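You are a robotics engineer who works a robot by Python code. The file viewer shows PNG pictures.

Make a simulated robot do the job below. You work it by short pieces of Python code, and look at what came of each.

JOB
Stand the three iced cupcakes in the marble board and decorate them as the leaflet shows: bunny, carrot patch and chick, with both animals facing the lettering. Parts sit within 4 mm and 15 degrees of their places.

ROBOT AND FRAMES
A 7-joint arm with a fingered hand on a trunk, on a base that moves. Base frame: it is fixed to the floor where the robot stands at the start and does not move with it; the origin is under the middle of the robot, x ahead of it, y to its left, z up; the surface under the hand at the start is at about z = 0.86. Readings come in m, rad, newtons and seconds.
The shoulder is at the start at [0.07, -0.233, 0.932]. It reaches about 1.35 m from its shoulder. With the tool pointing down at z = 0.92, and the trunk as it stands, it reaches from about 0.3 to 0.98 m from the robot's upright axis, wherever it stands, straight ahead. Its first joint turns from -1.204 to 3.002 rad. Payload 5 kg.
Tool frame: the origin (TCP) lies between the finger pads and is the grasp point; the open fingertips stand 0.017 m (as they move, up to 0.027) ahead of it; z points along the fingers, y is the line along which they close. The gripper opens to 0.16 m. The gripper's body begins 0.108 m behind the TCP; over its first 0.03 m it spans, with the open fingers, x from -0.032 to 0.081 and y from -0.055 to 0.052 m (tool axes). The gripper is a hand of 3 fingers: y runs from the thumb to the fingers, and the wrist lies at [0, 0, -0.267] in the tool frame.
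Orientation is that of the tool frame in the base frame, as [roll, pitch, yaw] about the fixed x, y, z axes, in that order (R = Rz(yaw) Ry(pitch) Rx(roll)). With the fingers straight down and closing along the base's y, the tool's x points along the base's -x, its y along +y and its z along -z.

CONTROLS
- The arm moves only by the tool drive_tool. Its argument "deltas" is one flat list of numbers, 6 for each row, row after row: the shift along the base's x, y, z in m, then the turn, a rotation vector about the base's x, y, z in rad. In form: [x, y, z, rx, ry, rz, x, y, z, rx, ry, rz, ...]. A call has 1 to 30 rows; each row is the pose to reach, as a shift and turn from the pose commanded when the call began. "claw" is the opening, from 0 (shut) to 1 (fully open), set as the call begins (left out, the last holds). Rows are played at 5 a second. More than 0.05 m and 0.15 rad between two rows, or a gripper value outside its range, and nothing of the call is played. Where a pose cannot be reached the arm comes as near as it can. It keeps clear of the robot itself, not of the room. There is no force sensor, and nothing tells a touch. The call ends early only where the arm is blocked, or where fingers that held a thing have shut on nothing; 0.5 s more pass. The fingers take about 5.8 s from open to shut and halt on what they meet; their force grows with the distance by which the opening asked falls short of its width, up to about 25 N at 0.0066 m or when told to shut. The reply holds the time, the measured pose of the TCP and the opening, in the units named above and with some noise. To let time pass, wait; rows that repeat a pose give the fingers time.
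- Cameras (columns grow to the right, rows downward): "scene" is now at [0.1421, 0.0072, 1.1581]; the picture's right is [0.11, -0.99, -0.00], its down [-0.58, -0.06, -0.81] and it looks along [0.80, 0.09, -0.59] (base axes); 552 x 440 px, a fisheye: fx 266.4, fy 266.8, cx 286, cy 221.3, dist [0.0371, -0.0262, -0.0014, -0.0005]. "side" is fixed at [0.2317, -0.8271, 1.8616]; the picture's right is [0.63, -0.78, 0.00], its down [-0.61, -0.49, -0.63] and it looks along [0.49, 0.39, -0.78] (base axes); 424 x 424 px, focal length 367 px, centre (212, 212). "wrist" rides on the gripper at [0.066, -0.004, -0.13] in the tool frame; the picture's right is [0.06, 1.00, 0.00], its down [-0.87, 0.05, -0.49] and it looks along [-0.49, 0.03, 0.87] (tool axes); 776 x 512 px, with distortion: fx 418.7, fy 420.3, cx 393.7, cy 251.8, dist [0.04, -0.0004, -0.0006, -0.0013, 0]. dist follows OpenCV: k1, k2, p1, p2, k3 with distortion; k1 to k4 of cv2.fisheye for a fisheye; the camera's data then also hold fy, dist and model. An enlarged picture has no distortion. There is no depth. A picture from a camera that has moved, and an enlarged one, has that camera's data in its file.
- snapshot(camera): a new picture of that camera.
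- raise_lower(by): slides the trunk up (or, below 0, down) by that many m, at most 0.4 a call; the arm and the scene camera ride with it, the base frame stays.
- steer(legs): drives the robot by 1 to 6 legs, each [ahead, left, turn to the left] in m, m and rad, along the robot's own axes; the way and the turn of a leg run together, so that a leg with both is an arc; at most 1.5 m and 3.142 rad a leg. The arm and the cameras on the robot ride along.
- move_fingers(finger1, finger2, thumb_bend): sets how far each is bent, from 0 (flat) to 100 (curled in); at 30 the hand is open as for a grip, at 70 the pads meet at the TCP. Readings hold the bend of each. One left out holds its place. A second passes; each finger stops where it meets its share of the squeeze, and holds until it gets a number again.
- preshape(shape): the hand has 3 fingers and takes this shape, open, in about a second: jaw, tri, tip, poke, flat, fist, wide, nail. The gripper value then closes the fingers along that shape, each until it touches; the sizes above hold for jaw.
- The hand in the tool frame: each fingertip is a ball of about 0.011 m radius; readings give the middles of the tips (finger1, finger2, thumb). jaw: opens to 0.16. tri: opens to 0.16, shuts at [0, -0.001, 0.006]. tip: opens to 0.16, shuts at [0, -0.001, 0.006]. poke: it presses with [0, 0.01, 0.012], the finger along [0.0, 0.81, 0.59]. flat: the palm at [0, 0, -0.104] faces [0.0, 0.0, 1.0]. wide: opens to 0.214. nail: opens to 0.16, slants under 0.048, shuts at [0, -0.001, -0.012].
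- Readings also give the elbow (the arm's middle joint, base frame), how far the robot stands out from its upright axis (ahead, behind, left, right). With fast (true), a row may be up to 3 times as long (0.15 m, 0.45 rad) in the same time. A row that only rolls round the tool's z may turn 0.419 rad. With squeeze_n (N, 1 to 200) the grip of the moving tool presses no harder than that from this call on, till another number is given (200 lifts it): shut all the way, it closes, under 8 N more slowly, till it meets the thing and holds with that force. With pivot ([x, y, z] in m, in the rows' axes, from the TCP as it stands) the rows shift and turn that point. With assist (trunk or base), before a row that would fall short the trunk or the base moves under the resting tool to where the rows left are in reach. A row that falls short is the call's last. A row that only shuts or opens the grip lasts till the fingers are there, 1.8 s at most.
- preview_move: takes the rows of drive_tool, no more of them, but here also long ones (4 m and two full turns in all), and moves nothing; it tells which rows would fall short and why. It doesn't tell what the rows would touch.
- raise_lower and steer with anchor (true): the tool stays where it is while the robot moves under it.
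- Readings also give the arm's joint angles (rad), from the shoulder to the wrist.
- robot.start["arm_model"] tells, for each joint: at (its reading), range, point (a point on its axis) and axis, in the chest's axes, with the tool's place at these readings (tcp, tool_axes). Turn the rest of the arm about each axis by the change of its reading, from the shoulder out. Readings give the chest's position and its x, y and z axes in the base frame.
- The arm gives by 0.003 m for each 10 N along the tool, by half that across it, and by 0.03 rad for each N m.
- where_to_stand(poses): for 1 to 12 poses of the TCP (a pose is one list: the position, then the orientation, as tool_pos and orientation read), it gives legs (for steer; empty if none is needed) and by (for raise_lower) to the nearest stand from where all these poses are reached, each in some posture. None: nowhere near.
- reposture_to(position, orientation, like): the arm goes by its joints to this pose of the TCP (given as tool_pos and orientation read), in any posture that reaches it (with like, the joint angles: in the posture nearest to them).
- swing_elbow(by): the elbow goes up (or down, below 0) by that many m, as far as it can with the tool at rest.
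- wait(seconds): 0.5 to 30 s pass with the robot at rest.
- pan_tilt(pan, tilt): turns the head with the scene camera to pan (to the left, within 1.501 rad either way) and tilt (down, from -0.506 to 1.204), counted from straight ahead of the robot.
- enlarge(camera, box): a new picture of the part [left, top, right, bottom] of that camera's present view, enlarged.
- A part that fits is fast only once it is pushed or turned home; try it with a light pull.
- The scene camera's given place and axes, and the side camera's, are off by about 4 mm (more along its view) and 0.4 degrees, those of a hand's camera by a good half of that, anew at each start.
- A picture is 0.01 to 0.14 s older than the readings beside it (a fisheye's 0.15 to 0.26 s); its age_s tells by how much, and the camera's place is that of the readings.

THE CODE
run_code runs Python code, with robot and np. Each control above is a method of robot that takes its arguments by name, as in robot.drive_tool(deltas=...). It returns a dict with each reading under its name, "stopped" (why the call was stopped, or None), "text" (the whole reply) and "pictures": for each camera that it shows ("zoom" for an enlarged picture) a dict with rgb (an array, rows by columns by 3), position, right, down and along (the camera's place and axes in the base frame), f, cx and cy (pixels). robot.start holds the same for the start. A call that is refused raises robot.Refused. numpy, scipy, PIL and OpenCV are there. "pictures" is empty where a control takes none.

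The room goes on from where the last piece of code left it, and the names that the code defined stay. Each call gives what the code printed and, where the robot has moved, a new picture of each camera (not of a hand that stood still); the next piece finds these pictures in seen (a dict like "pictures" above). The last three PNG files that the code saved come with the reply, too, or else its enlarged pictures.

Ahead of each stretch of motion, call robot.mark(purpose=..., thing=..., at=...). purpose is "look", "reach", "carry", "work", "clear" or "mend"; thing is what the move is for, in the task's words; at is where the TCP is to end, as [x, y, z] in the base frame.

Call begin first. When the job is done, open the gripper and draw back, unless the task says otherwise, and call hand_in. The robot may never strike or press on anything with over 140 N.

Request:
begin()

```text
The code runs in /workdir/runs/start0.
t: 0.0
tool_pos: [0.6864, -0.1013, 1.1443]
orientation: [3.14, -0.001, 3.141]
grip_width: 0.16
shape: jaw
bend: [30.0, 30.0, 30.0]
fingertips: [[0.0148, 0.089, 0.0064], [-0.0158, 0.0902, 0.0065], [-0.0003, -0.0924, 0.005]]
joint angles: [2.761, 0.216, -2.325, 1.499, -1.461, 1.147, 0.869]
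elbow: [0.3003, -0.3298, 1.4356]
trunk travel left (down, up): [-0.322, 0.618]
robot x, y, heading: [0.0011, 0.0002, 0.001]
stands out: [0.75, 0.28, 0.28, 0.426]
chest position: [0.0029, -0.0025, 0.9309]
chest axes: [[1.0, 0.0, -0.0035], [0.0, 1.0, 0.0024], [0.0035, -0.0024, 1.0]]
head pan, tilt: [0.113, 0.623]
at 0 s; pictures: scene, wrist, side
```

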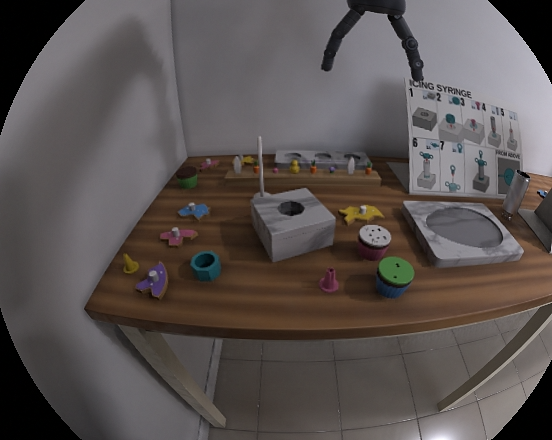

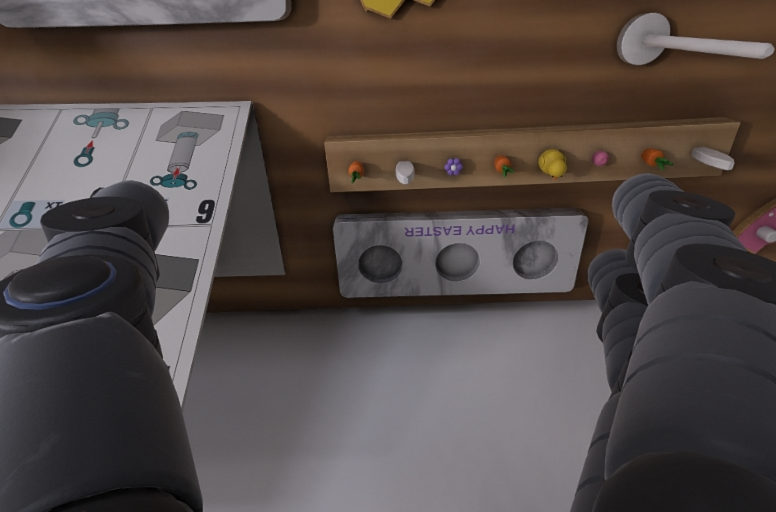

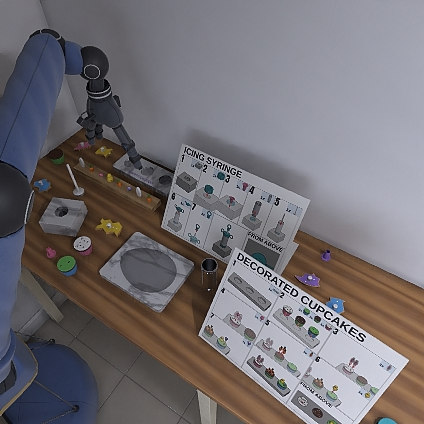

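```python
from PIL import Image
import cv2
def save(p,name,scale=1):
    im=Image.fromarray(p['rgb'] if isinstance(p,dict) else p)
    if scale!=1: im=im.resize((int(im.width*scale),int(im.height*scale)),Image.LANCZOS)
    im.save(name)
r=robot.enlarge(camera='side',box=[190,235,415,424])
z=r['pictures']['zoom']; print(z['rgb'].shape, {k:v for k,v in z.items() if k!='rgb'})
save(z,'a.png')
print(robot.start.keys()); print(robot.start['arm_model'])
for k,v in robot.start['pictures'].items(): print(k,{a:b for a,b in v.items() if a!='rgb'})
```

```text
(424, 424, 3) {'position': array([ 0.2317, -0.8271,  1.8616]), 'right': array([ 0.6271, -0.7789,  0.    ]), 'down': array([-0.6075, -0.4891, -0.6259]), 'along': array([ 0.4875,  0.3925, -0.7799]), 'f': 691.9, 'cx': 41.5, 'cy': 24.5, 'age_s': 0.038}
dict_keys(['stopped', 'text', 't', 'tool_pos', 'orientation', 'grip_width', 'shape', 'bend', 'fingertips', 'joint angles', 'elbow', 'trunk travel left (down, up)', 'robot x, y, heading', 'stands out', 'chest position', 'chest axes', 'head pan, tilt', 'pictures', 'arm_model'])
{'at': [2.76076, 0.21607, -2.32565, 1.49871, -1.46119, 1.14598, 0.86848], 'range': [[-1.15192, 2.96706], [-0.40143, 2.56563], [-2.56563, 2.56563], [0.03491, 2.51327], [-1.46608, 1.46608], [-2.00713, 2.00713], [-3.00197, 3.00197]], 'point': [[0.0668, -0.143, 0.0011], [0.0668, -0.2309, 0.0013], [0.1274, -0.2667, 0.1544], [0.2951, -0.3233, 0.5074], [0.6116, -0.0388, 0.5235], [0.6773, -0.0944, 0.4853], [0.6776, -0.0946, 0.4303]], 'axis': [[0.0, -1.0, 0.0024], [0.9296, -0.0009, -0.3685], [0.36, -0.2121, 0.9085], [-0.623, 0.6702, 0.4033], [0.309, -0.2628, 0.914], [0.6461, 0.7632, 0.001], [0.0061, -0.0038, -1.0]], 'slides': [False, False, False, False, False, False, False], 'tcp': [0.6789, -0.0954, 0.2186], 'tool_axes':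 [[-1.0, 0.0003, -0.0061], [0.0003, 1.0, -0.0038], [0.0061, -0.0038, -1.0]]}
scene {'position': array([0.1421, 0.0072, 1.1581]), 'right': array([ 0.1132, -0.9936, -0.0028]), 'down': array([-0.5831, -0.0642, -0.8099]), 'along': array([ 0.8045,  0.0933, -0.5866]), 'f': 266.4, 'cx': 286.0, 'cy': 221.3, 'fy': 266.8, 'dist': array([ 0.0371, -0.0262, -0.0014, -0.0005]), 'model': 'fisheye', 'age_s': 0.181}
wrist {'position': array([ 0.6229, -0.1048,  1.2746]), 'right': array([-0.0617,  0.9981,  0.0019]), 'down': array([0.8699, 0.0528, 0.4905]), 'along': array([ 0.4895,  0.0319, -0.8714]), 'f': 418.7, 'cx': 393.7, 'cy': 251.8, 'fy': 420.3, 'dist': array([ 0.04  , -0.0004, -0.0006, -0.0013,  0.    ]), 'model': 'radial', 'age_s': 0.029}
side {'position': array([ 0.2317, -0.8271,  1.8616]), 'right': array([ 0.6271, -0.7789,  0.    ]), 'down': array([-0.6075, -0.4891, -0.6259]), 'along': array([ 0.4875,  0.3925, -0.7799]), 'f': 367.2, 'cx': 212.0, 'cy': 212.0, 'age_s': 0.038}
at 0 s; pictures: a.png
```

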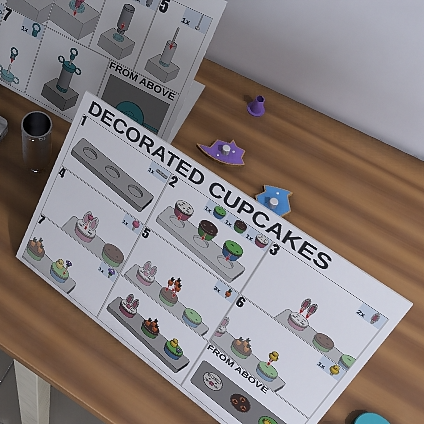

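```python
def mosaic(cam, box, tile=70, sc=6):
    l,t,r_,b=box
    W=int((r_-l)*sc);H=int((b-t)*sc)
    out=np.zeros((H,W,3),np.uint8)
    base=robot.snapshot(camera=cam)['pictures'][cam]
    for y in range(t,b,tile-4):
        for x in range(l,r_,tile-4):
            x0=min(x,base['rgb'].shape[1]-tile); y0=min(y,base['rgb'].shape[0]-tile)
            z=robot.enlarge(camera=cam,box=[x0,y0,x0+tile,y0+tile])['pictures']['zoom']
            s=sc*base['f']/z['f']
            M=np.array([[s,0,(base['cx']-l)*sc-s*z['cx']],[0,s,(base['cy']-t)*sc-s*z['cy']]])
            w=cv2.warpAffine(z['rgb'],M,(W,H),flags=cv2.INTER_CUBIC)
            m=cv2.warpAffine(np.ones(z['rgb'].shape[:2],np.uint8)*255,M,(W,H))
            m=cv2.erode(m,np.ones((5,5),np.uint8))>250
            out[m]=w[m]
    return out
mo=mosaic('side',[190,240,415,424])
save(mo,'a.png')
```

```text
at 0 s; pictures: a.png
```

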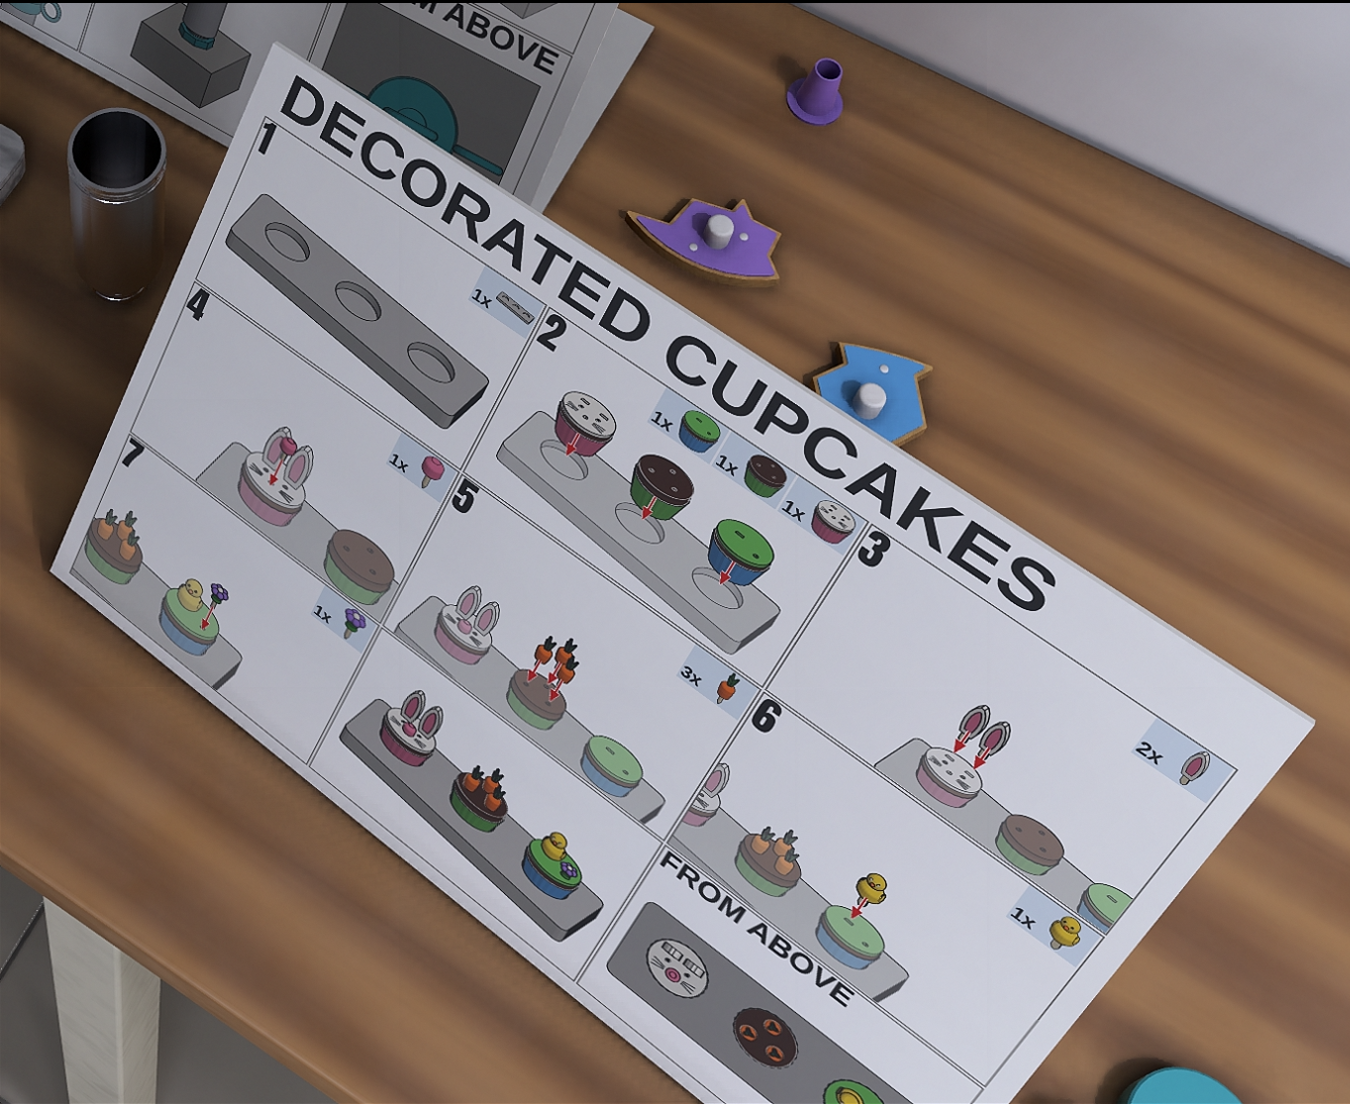

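```python
src=np.float32([[268,117],[1237,770],[985,1086],[131,433]])
dst=np.float32([[50,50],[2150,50],[2150,950],[50,950]])
Hm=cv2.getPerspectiveTransform(src,dst)
rect=cv2.warpPerspective(mo,Hm,(2200,1450),flags=cv2.INTER_CUBIC)
save(rect,'a.png',0.8)
mo2=mosaic('side',[20,120,200,290])
save(mo2,'b.png')
z=robot.enlarge(camera='scene',box=[340,205,440,305])['pictures']['zoom']; print({k:v for k,v in z.items() if k!='rgb'}, z['rgb'].shape)
save(z,'c.png',2)
```

```text
{'position': array([0.1421, 0.0072, 1.1581]), 'right': array([ 0.1132, -0.9936, -0.0028]), 'down': array([-0.5831, -0.0642, -0.8099]), 'along': array([ 0.8045,  0.0933, -0.5866]), 'f': 1190.5, 'cx': -244.5, 'cy': 100.1, 'age_s': 0.181} (552, 552, 3)
at 0 s; pictures: a.png, b.png, c.png
```

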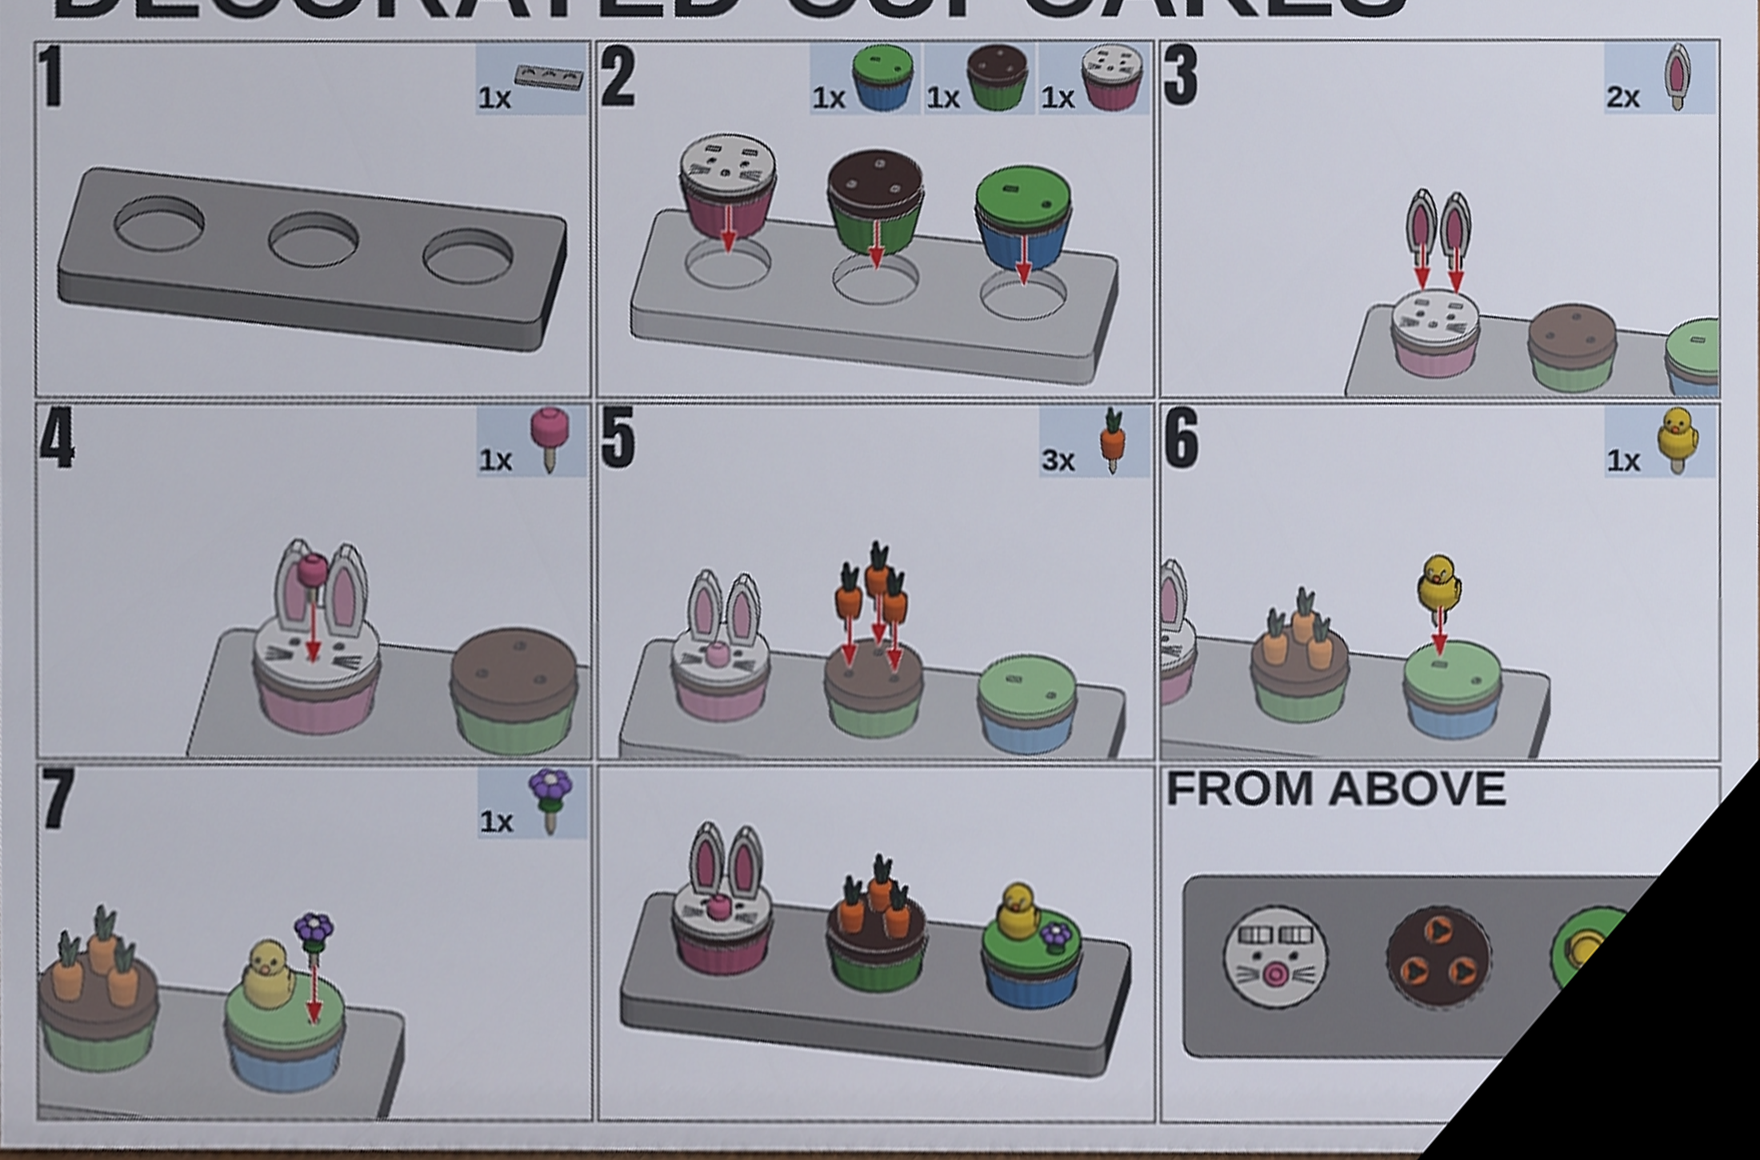

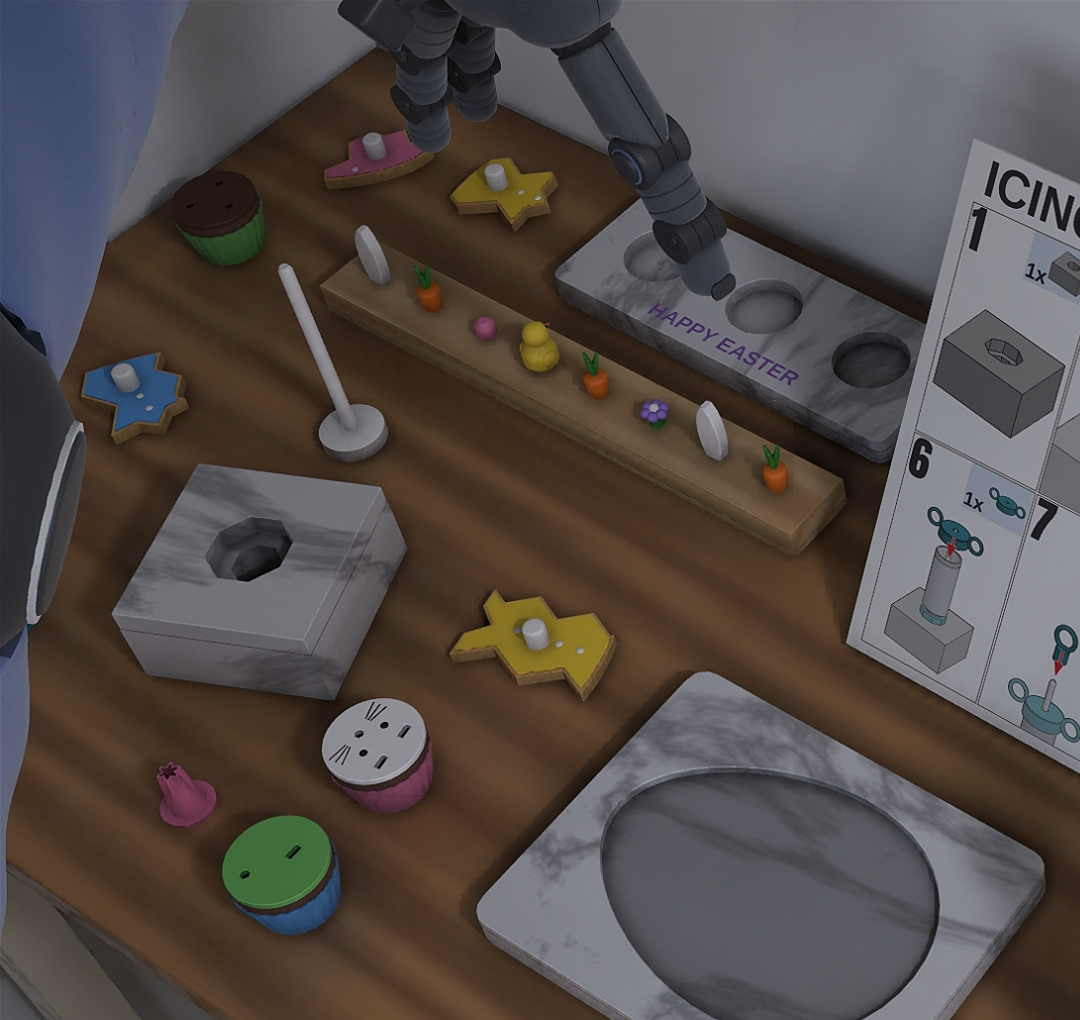

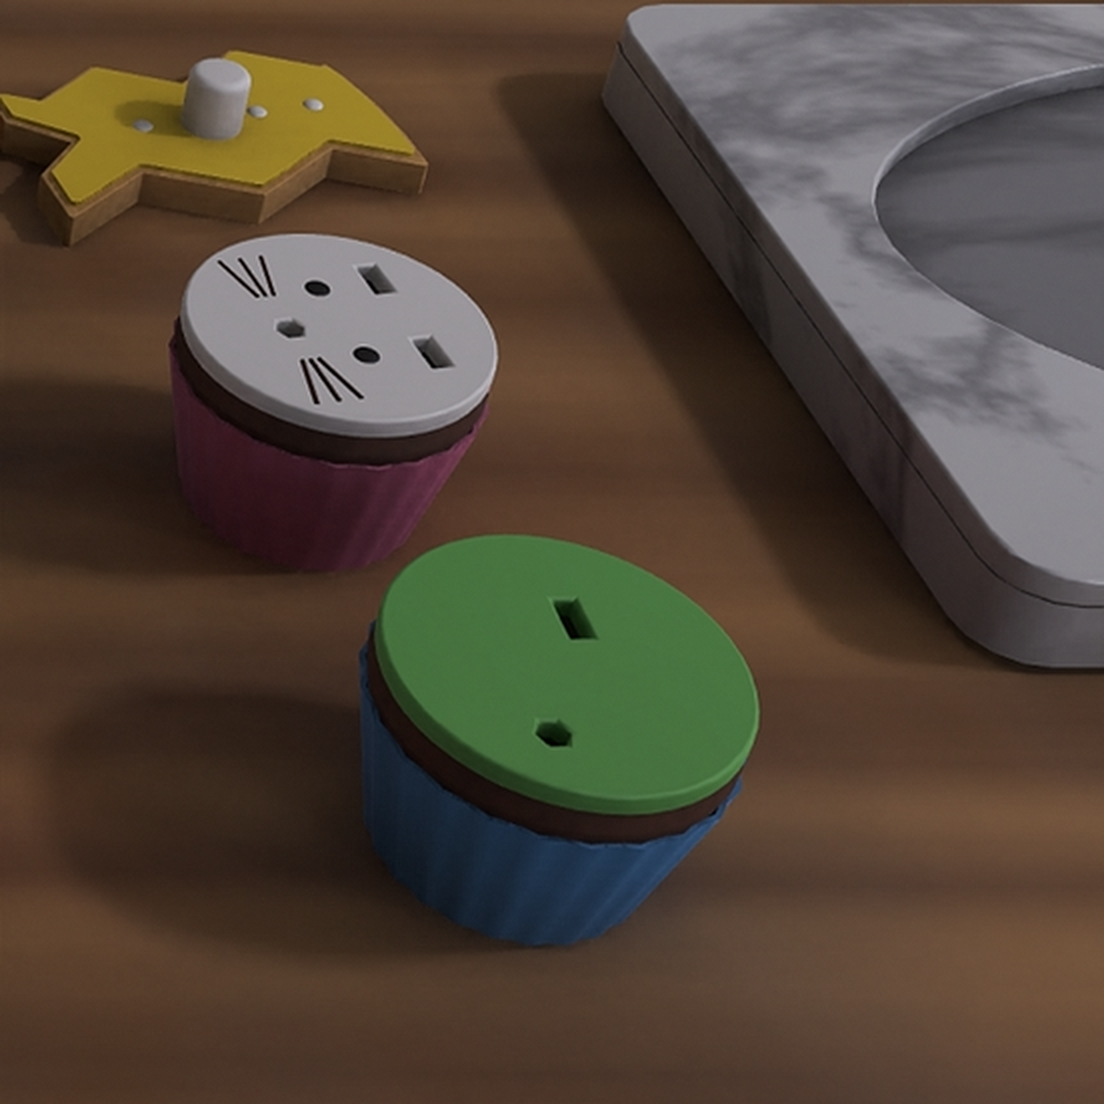

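```python
from scipy.spatial.transform import Rotation as Rot
from scipy.optimize import least_squares
import pickle
PIC={}
def zoom(cam,box,name):
    r=robot.enlarge(camera=cam,box=[int(round(b)) for b in box]); z=r['pictures']['zoom']; z['cam']=cam
    z['read']={k:v for k,v in r.items() if k not in('pictures',)}
    PIC[name]=z; return z
z=zoom('wrist',[320,110,540,310],'w0a'); print(z['rgb'].shape,{k:v for k,v in z.items() if k!='rgb'})
save(z,'a.png',1.5)
z=zoom('wrist',[520,90,750,310],'w0b'); save(z,'b.png',1.5)
z=zoom('scene',[220,100,390,230],'s0r'); save(z,'c.png',2)
```

```text
(513, 776, 3) {'position': array([ 0.6229, -0.1048,  1.2746]), 'right': array([-0.0617,  0.9981,  0.0019]), 'down': array([0.8699, 0.0528, 0.4905]), 'along': array([ 0.4895,  0.0319, -0.8714]), 'f': 1082.3, 'cx': 294.6, 'cy': 363.1, 'age_s': 0.029, 'cam': 'wrist', 'read': {'stopped': None, 'text': '2.58 times; it has an f, cx and cy of its own', '2.58 times; it has an f, cx and cy of its own': ''}}
at 0 s; pictures: a.png, b.png, c.png
```

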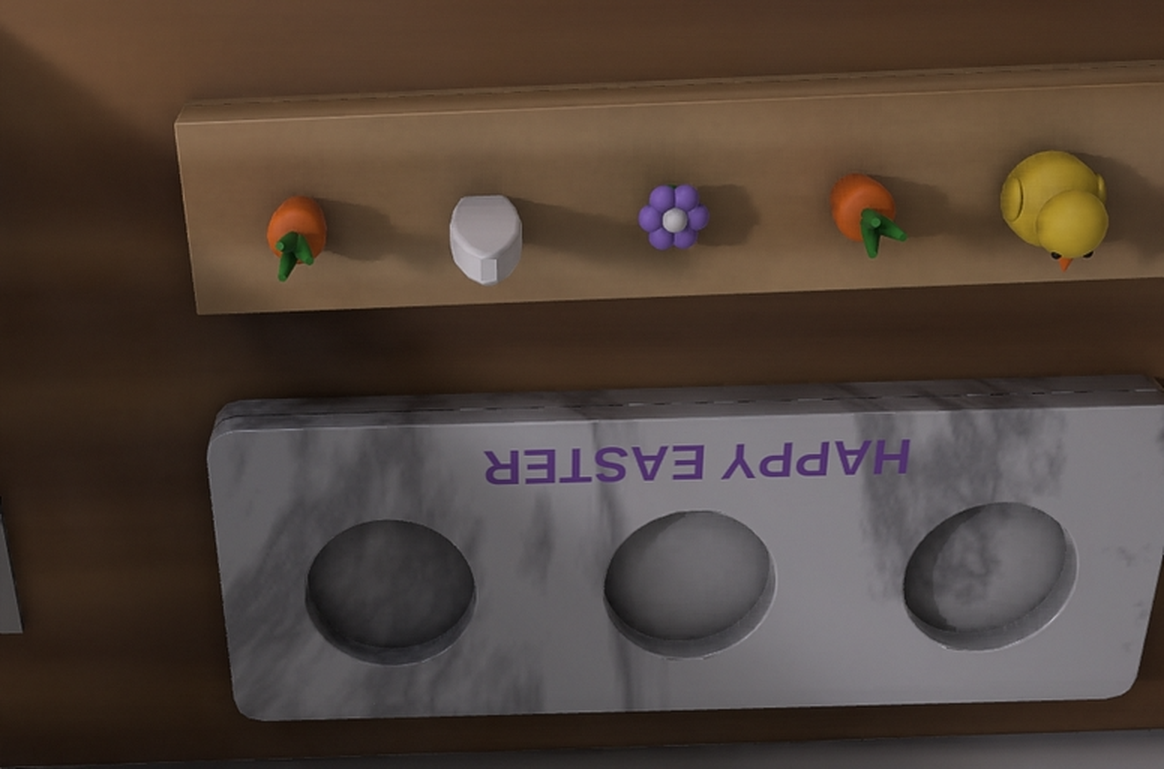

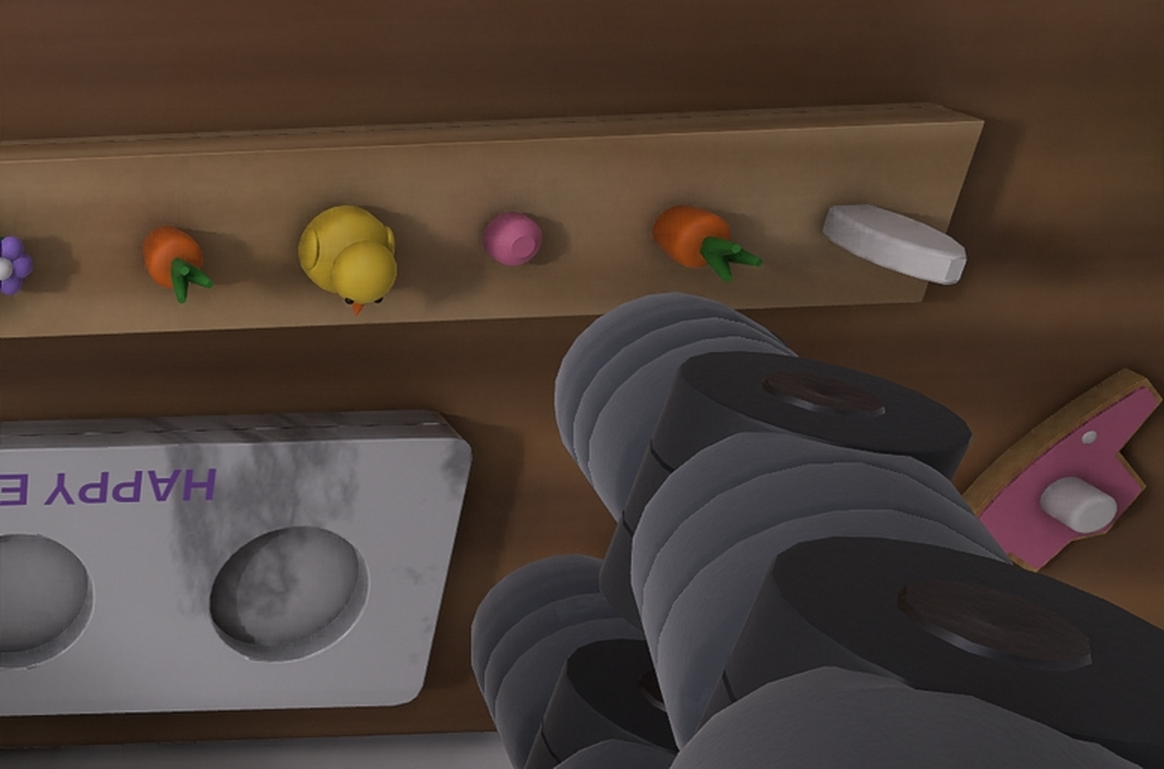

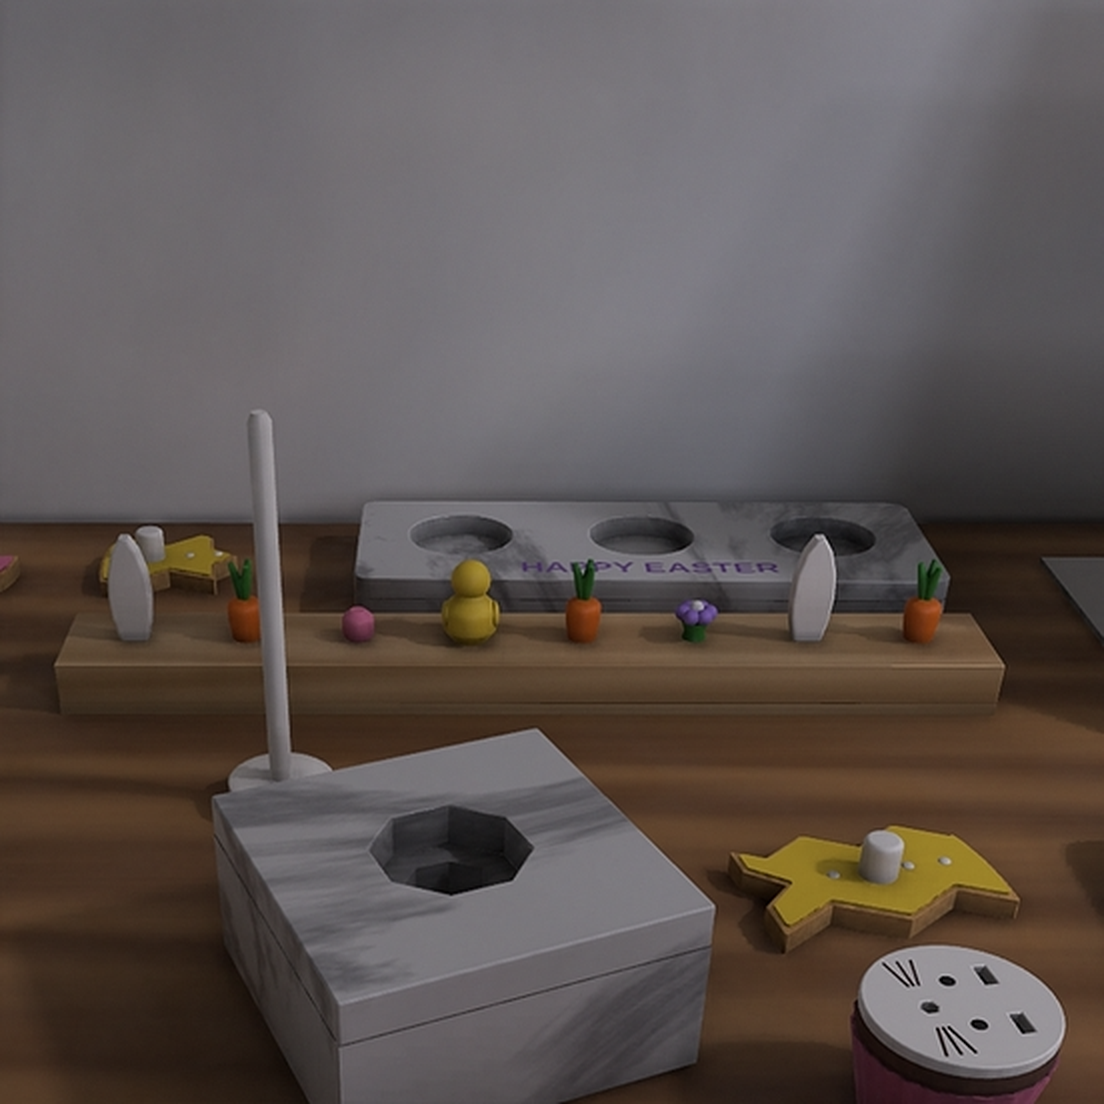

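```python
def camR(p):
    R=np.array([p['right'],p['down'],p['along']],float).T
    u,s,vt=np.linalg.svd(R); return u@vt
def ray(p,u,v):
    if 'dist' in p and p.get('dist') is not None:
        K=np.array([[p['f'],0,p['cx']],[0,p.get('fy',p['f']),p['cy']],[0,0,1]])
        pt=np.array([[[u,v]]],float)
        n=(cv2.fisheye.undistortPoints(pt,K,np.array(p['dist'])) if p['model']=='fisheye' else cv2.undistortPoints(pt,K,np.array(p['dist'])))[0,0]
    else: n=[(u-p['cx'])/p['f'],(v-p['cy'])/p['f']]
    d=camR(p)@np.array([n[0],n[1],1.]); return np.array(p['position'],float),d/np.linalg.norm(d)
def proj(p,P):
    P=np.atleast_2d(np.array(P,float)); X=(P-p['position'])@camR(p)
    if 'dist' in p and p.get('dist') is not None:
        K=np.array([[p['f'],0,p['cx']],[0,p.get('fy',p['f']),p['cy']],[0,0,1]])
        if p['model']=='fisheye': uv=cv2.fisheye.projectPoints(X[:,None,:],np.zeros(3),np.zeros(3),K,np.array(p['dist']))[0][:,0]
        else: uv=cv2.projectPoints(X,np.zeros(3),np.zeros(3),K,np.array(p['dist']))[0][:,0]
    else: uv=np.c_[p['cx']+p['f']*X[:,0]/X[:,2],p['cy']+p['f']*X[:,1]/X[:,2]]
    return uv if len(uv)>1 else uv[0]
def onz(p,u,v,z):
    o,d=ray(p,u,v); return o+d*(z-o[2])/d[2]
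def tri(*obs):
    A=np.zeros((3,3));b=np.zeros(3);rs=[]
    for p,u,v in obs:
        o,d=ray(p,u,v);M=np.eye(3)-np.outer(d,d);A+=M;b+=M@o;rs.append((o,M))
    X=np.linalg.solve(A,b); return X,[round(float(np.linalg.norm(M@(X-o)))*1000,1) for o,M in rs]
np.set_printoptions(precision=4,suppress=True,linewidth=150)
S0=robot.start['pictures']
side_mo=dict(S0['side']); side_mo.update(f=S0['side']['f']*6,cx=(212-20)*6,cy=(212-120)*6,rgb=mo2)
a,b,s=PIC['w0a'],PIC['w0b'],PIC['s0r']
print('holeR',tri((a,390/1.5,592/1.5),(s,822/2,535/2),(side_mo,871,360)))
print('holeM',tri((a,690/1.5,584/1.5),(s,642/2,535/2),(side_mo,764,306)))
print('holeL',tri((a,990/1.5,576/1.5),(s,461/2,534/2)))
print('rack FR',tri((a,176/1.5,124/1.5),(s,1004/2,665/2),(side_mo,797,528)))
print('rack FL',tri((b,984/1.5,122/1.5),(s,55/2,664/2),(side_mo,320,285)))
print('rack BR',tri((a,197/1.5,314/1.5),(s,970/2,614/2),(side_mo,841,477)))
print('nose',tri((b,513/1.5,238/1.5),(s,359/2,624/2),(side_mo,485,328)))
print('flower',tri((a,675/1.5,220/1.5),(s,698/2,605/2),(side_mo,654,408)))
print('chickhead',tri((a,1072/1.5,224/1.5),(s,471/2,578/2),(side_mo,535,334)))
print('earR tip',tri((a,489/1.5,270/1.5),(s,820/2,536/2),(side_mo,706,404)))
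print('earL tip',tri((b,958/1.5,268/1.5),(s,124/2,536/2),(side_mo,361,229)))
print('plunger tip',tri((S0['wrist'],768,50),(s,260/2,412/2),(side_mo,284,267)))
print('bunny nosehole',tri((s,930/2,1007/2),(side_mo,359,734)))
print('brown',onz(side_mo,216,199,0.90), 'green',onz(side_mo,278,861,0.9))
print('wall/back edge',onz(a,600/1.5,748/1.5,0.86),onz(s,200/2,522/2,0.86))
```

```text
holeR (array([ 0.8596, -0.1019,  0.8765]), [3.5, 1.4, 2.6])
holeM (array([ 0.8519, -0.0171,  0.876 ]), [3.5, 1.0, 2.8])
holeL (array([0.8497, 0.0684, 0.8726]), [0.5, 0.5])
rack FR (array([ 0.7322, -0.1614,  0.8758]), [1.4, 1.2, 1.4])
rack FL (array([0.6904, 0.2189, 0.8744]), [3.2, 0.9, 3.8])
rack BR (array([ 0.7782, -0.1555,  0.8772]), [3.7, 1.7, 2.8])
nose (array([0.7271, 0.1001, 0.8815]), [3.3, 0.3, 3.5])
flower (array([ 0.7415, -0.0383,  0.8903]), [3.2, 0.3, 3.1])
chickhead (array([0.733 , 0.0542, 0.9011]), [3.4, 0.4, 3.5])
earR tip (array([ 0.7466, -0.0838,  0.92  ]), [3.2, 0.7, 2.8])
earL tip (array([0.7173, 0.1924, 0.9189]), [3.4, 0.7, 3.9])
plunger tip (array([0.6288, 0.1145, 0.9987]), [2.6, 1.0, 3.1])
bunny nosehole (array([ 0.4782, -0.0913,  0.8952]), [0.8, 0.8])
brown [0.6822 0.3073 0.9   ] green [ 0.4019 -0.1257  0.9   ]
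wall/back edge [ 0.9262 -0.0353  0.86  ] [0.8832 0.2047 0.86  ]
at 0 s; pictures: none, as the robot has not moved
```

```python
BASEF={'scene':(266.4,286,221.3,552,440),'side':(367.2,212,212,424,424),'wrist':(418.7,393.7,251.8,776,512)}
def zoomP(cam,P,name,mag=6):
    p=robot.snapshot(camera=cam)['pictures'][cam]
    u,v=proj(p,P); W,H=BASEF[cam][3:]
    w=W/mag; h=H/mag
    if cam=='scene': h=w
    u=min(max(u,w/2),W-w/2); v=min(max(v,h/2),H-h/2)
    return zoom(cam,[u-w/2,v-h/2,u+w/2,v+h/2],name)
def ortho(p,c,half,res=0.0001,yaw=0):
    # top view: picture up = direction yaw, picture left = +90deg
    hx,hy=(half,half) if np.isscalar(half) else half
    nx=int(2*hx/res);ny=int(2*hy/res)
    jj,ii=np.meshgrid(np.arange(ny),np.arange(nx))
    a_=hx-ii*res; b_=hy-jj*res
    X=c[0]+a_*np.cos(yaw)-b_*np.sin(yaw);Y=c[1]+a_*np.sin(yaw)+b_*np.cos(yaw)
    uv=proj(p,np.c_[X.ravel(),Y.ravel(),np.full(X.size,c[2])]).astype(np.float32)
    return cv2.remap(p['rgb'],uv[:,0].reshape(X.shape)-0.5,uv[:,1].reshape(X.shape)-0.5,cv2.INTER_CUBIC)
z1=zoomP('scene',[0.68,0.305,0.89],'s0brown'); z2=zoomP('side',[0.682,0.307,0.89],'d0brown')
print(z1['f'],z2['f'])
save(z1,'a.png',2); save(z2,'b.png',2.5)
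z=zoom('scene',[60,60,300,330],'s0left'); save(z,'c.png',2)
```

```text
1312.1 2192.6
at 0 s; pictures: a.png, b.png, c.png
```

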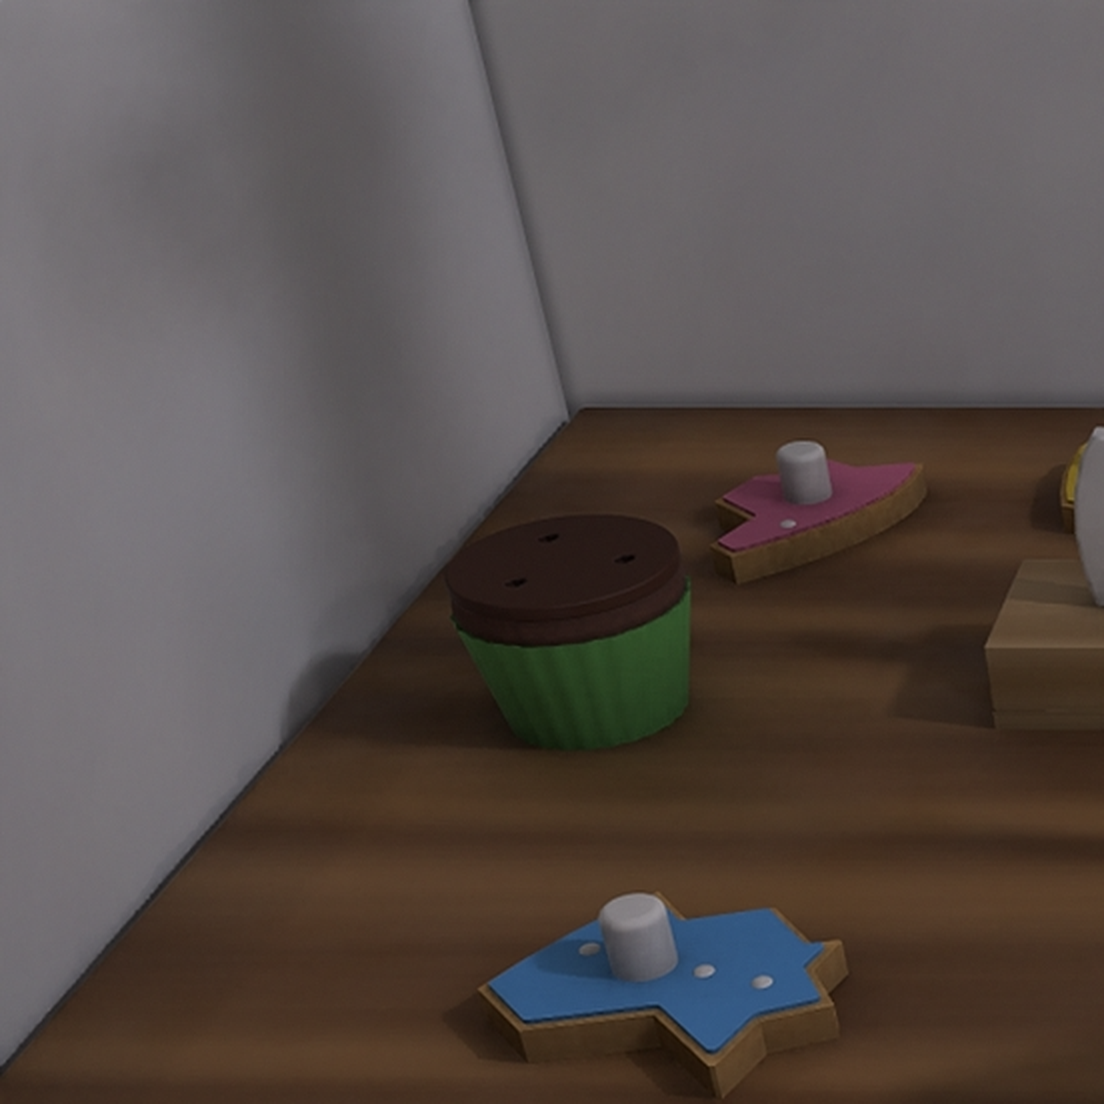

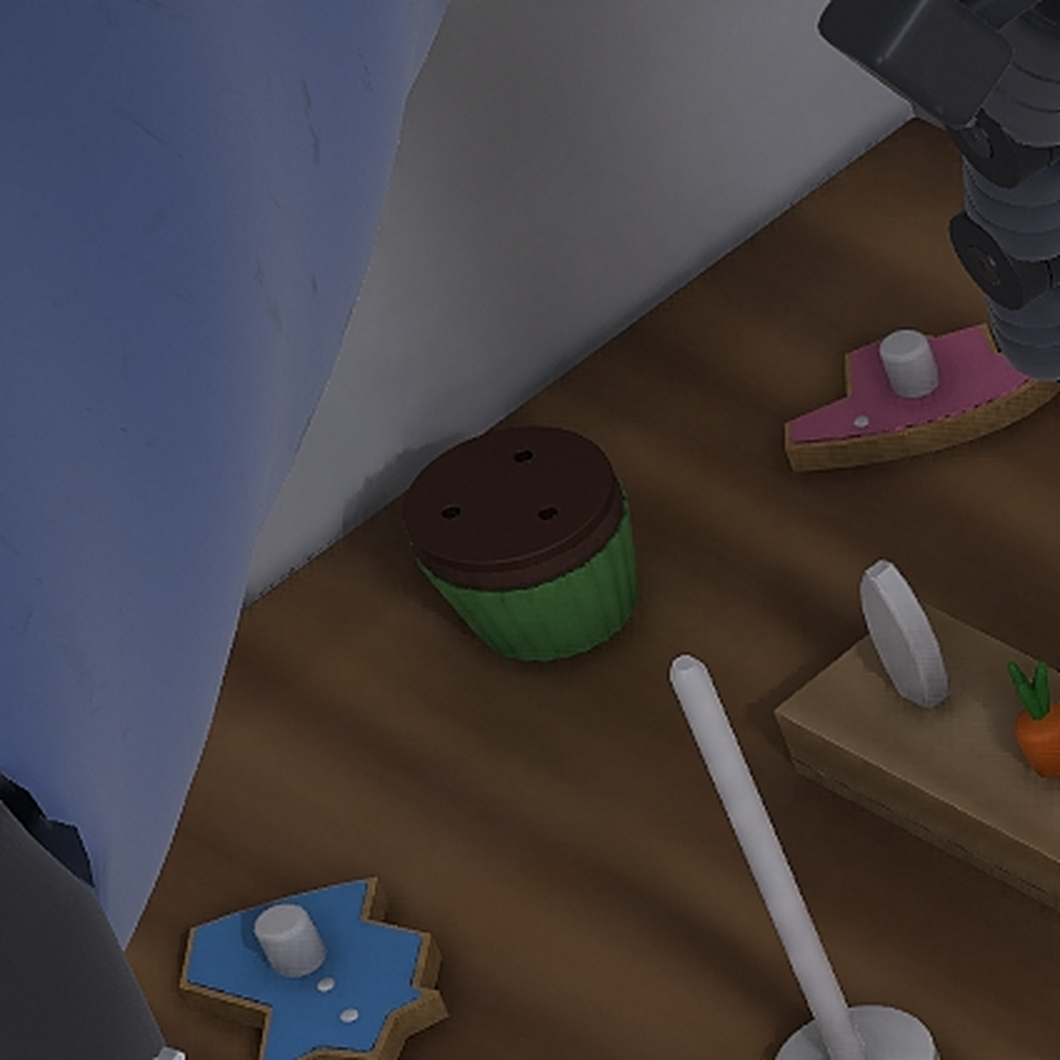

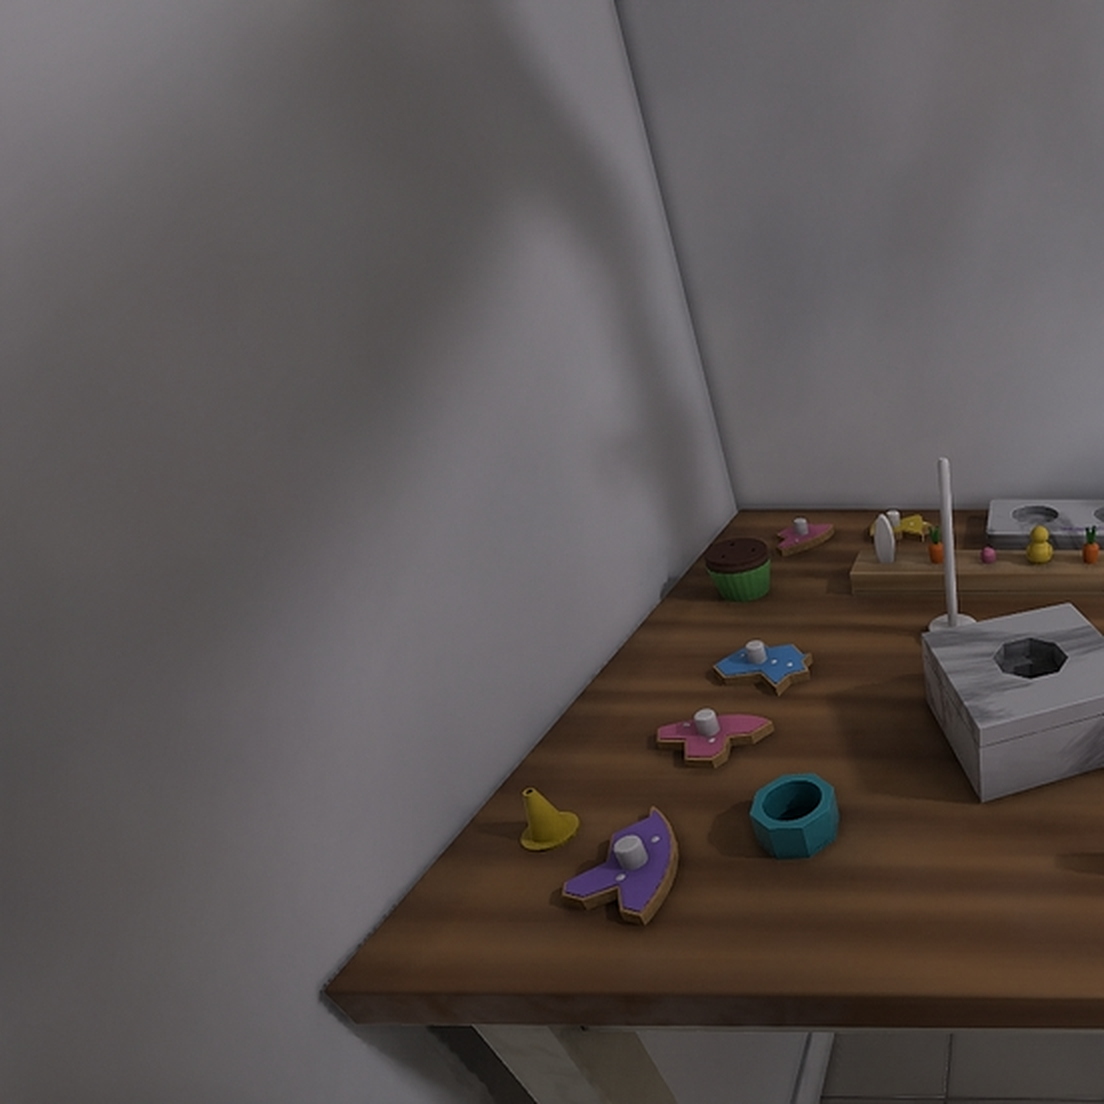

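```python
print(tri((PIC['s0brown'],548/2,538/2),(PIC['d0brown'],523/2.5,456/2.5)))
print(tri((PIC['s0brown'],624/2,559/2),(PIC['d0brown'],547/2.5,514/2.5)))
print(tri((PIC['s0brown'],515/2,582/2),(PIC['d0brown'],451/2.5,513/2.5)))
for nm,P in dict(bun=[0.48,-0.10,0.885],grn=[0.40,-0.125,0.885]).items():
    zoomP('scene',P,'s0'+nm,7); zoomP('side',P,'d0'+nm,7)
def grid(im,res,step=0.005,gain=1.0):
    im=np.clip(im.astype(float)*gain,0,255).astype(np.uint8).copy(); H,W=im.shape[:2]
    n=step/res
    for i in range(-40,41):
        for j in range(-40,41):
            x=int(round(W/2+j*n));y=int(round(H/2+i*n))
            if 0<=x<W and 0<=y<H: cv2.circle(im,(x,y),2 if (i==0 and j==0) else 1,(0,255,255) if (i or j) else (255,0,0),-1)
    return im
ZC=0.896
C0=dict(bun=[0.479,-0.100,ZC],grn=[0.402,-0.123,ZC],brown=[0.683,0.309,ZC])
rows=[]
for pre in('s0','d0'):
    rows.append(np.hstack([grid(ortho(PIC[pre+n],C0[n],0.035,0.000125),0.000125,gain=2.5 if n=='brown' else 1.4) for n in C0]))
save(np.vstack(rows),'a.png')
```

```text
(array([0.695 , 0.3244, 0.8956]), [0.6, 0.6])
(array([0.6853, 0.3012, 0.8957]), [0.7, 0.7])
(array([0.6699, 0.3207, 0.8959]), [0.8, 0.8])
at 0 s; pictures: a.png
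```

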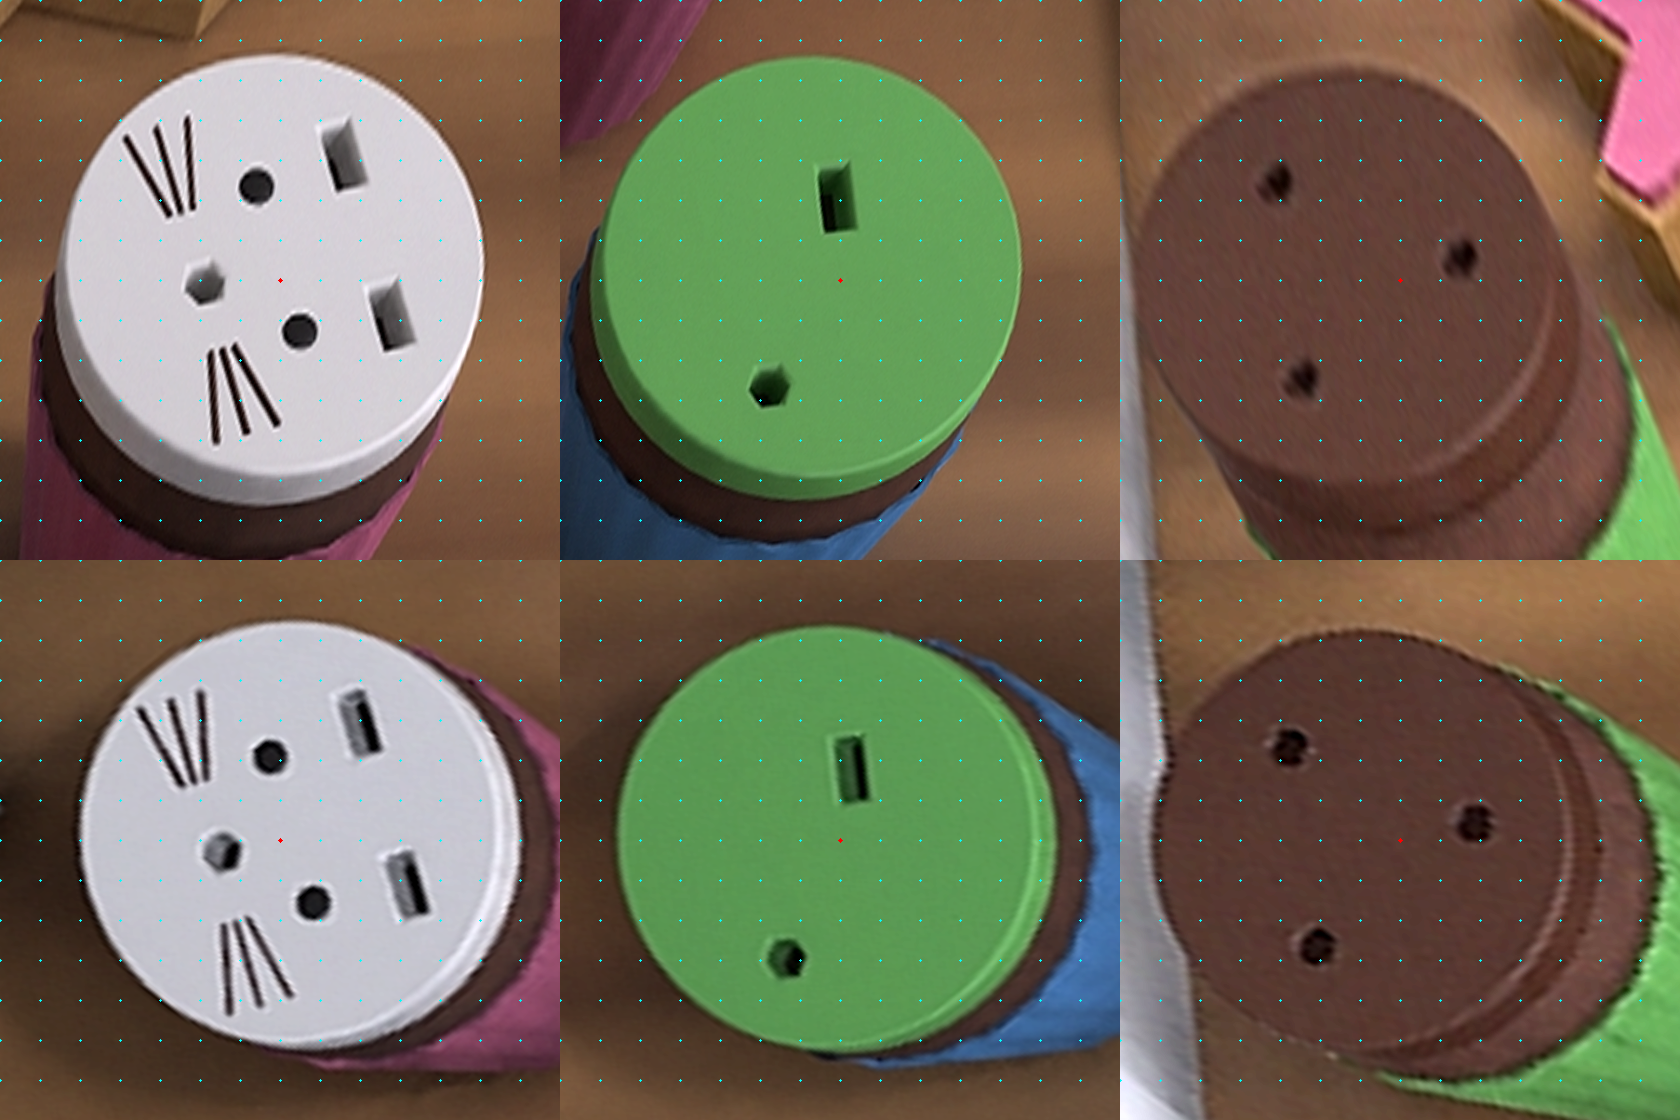

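```python
for i in range(3):
    r=robot.snapshot(camera='wrist'); print(r['text'], r['pictures']['wrist']['position'])
HOLE={'L':[0.844,0.068,0.876],'M':[0.852,-0.017,0.876],'R':[0.860,-0.102,0.876]}
for k,P in HOLE.items():
    zoomP('wrist',P,'w0h'+k,4); zoomP('scene',P,'s0h'+k,6); zoomP('side',P,'d0h'+k,6)
rows=[]
for pre in('w0','s0','d0'):
    rows.append(np.hstack([grid(ortho(PIC[pre+'h'+n],HOLE[n],0.04,0.0002),0.0002,gain=1.7) for n in HOLE]))
save(np.vstack(rows),'a.png')
save(mosaic('side',[30,25,170,185]),'b.png')
z=zoom('scene',[300,0,440,110],'s0hand'); save(z,'c.png',2)
```

```text
taken [ 0.6229 -0.1048  1.2746]
taken [ 0.6229 -0.1048  1.2746]
taken [ 0.6229 -0.1048  1.2746]
at 0 s; pictures: a.png, b.png, c.png
```

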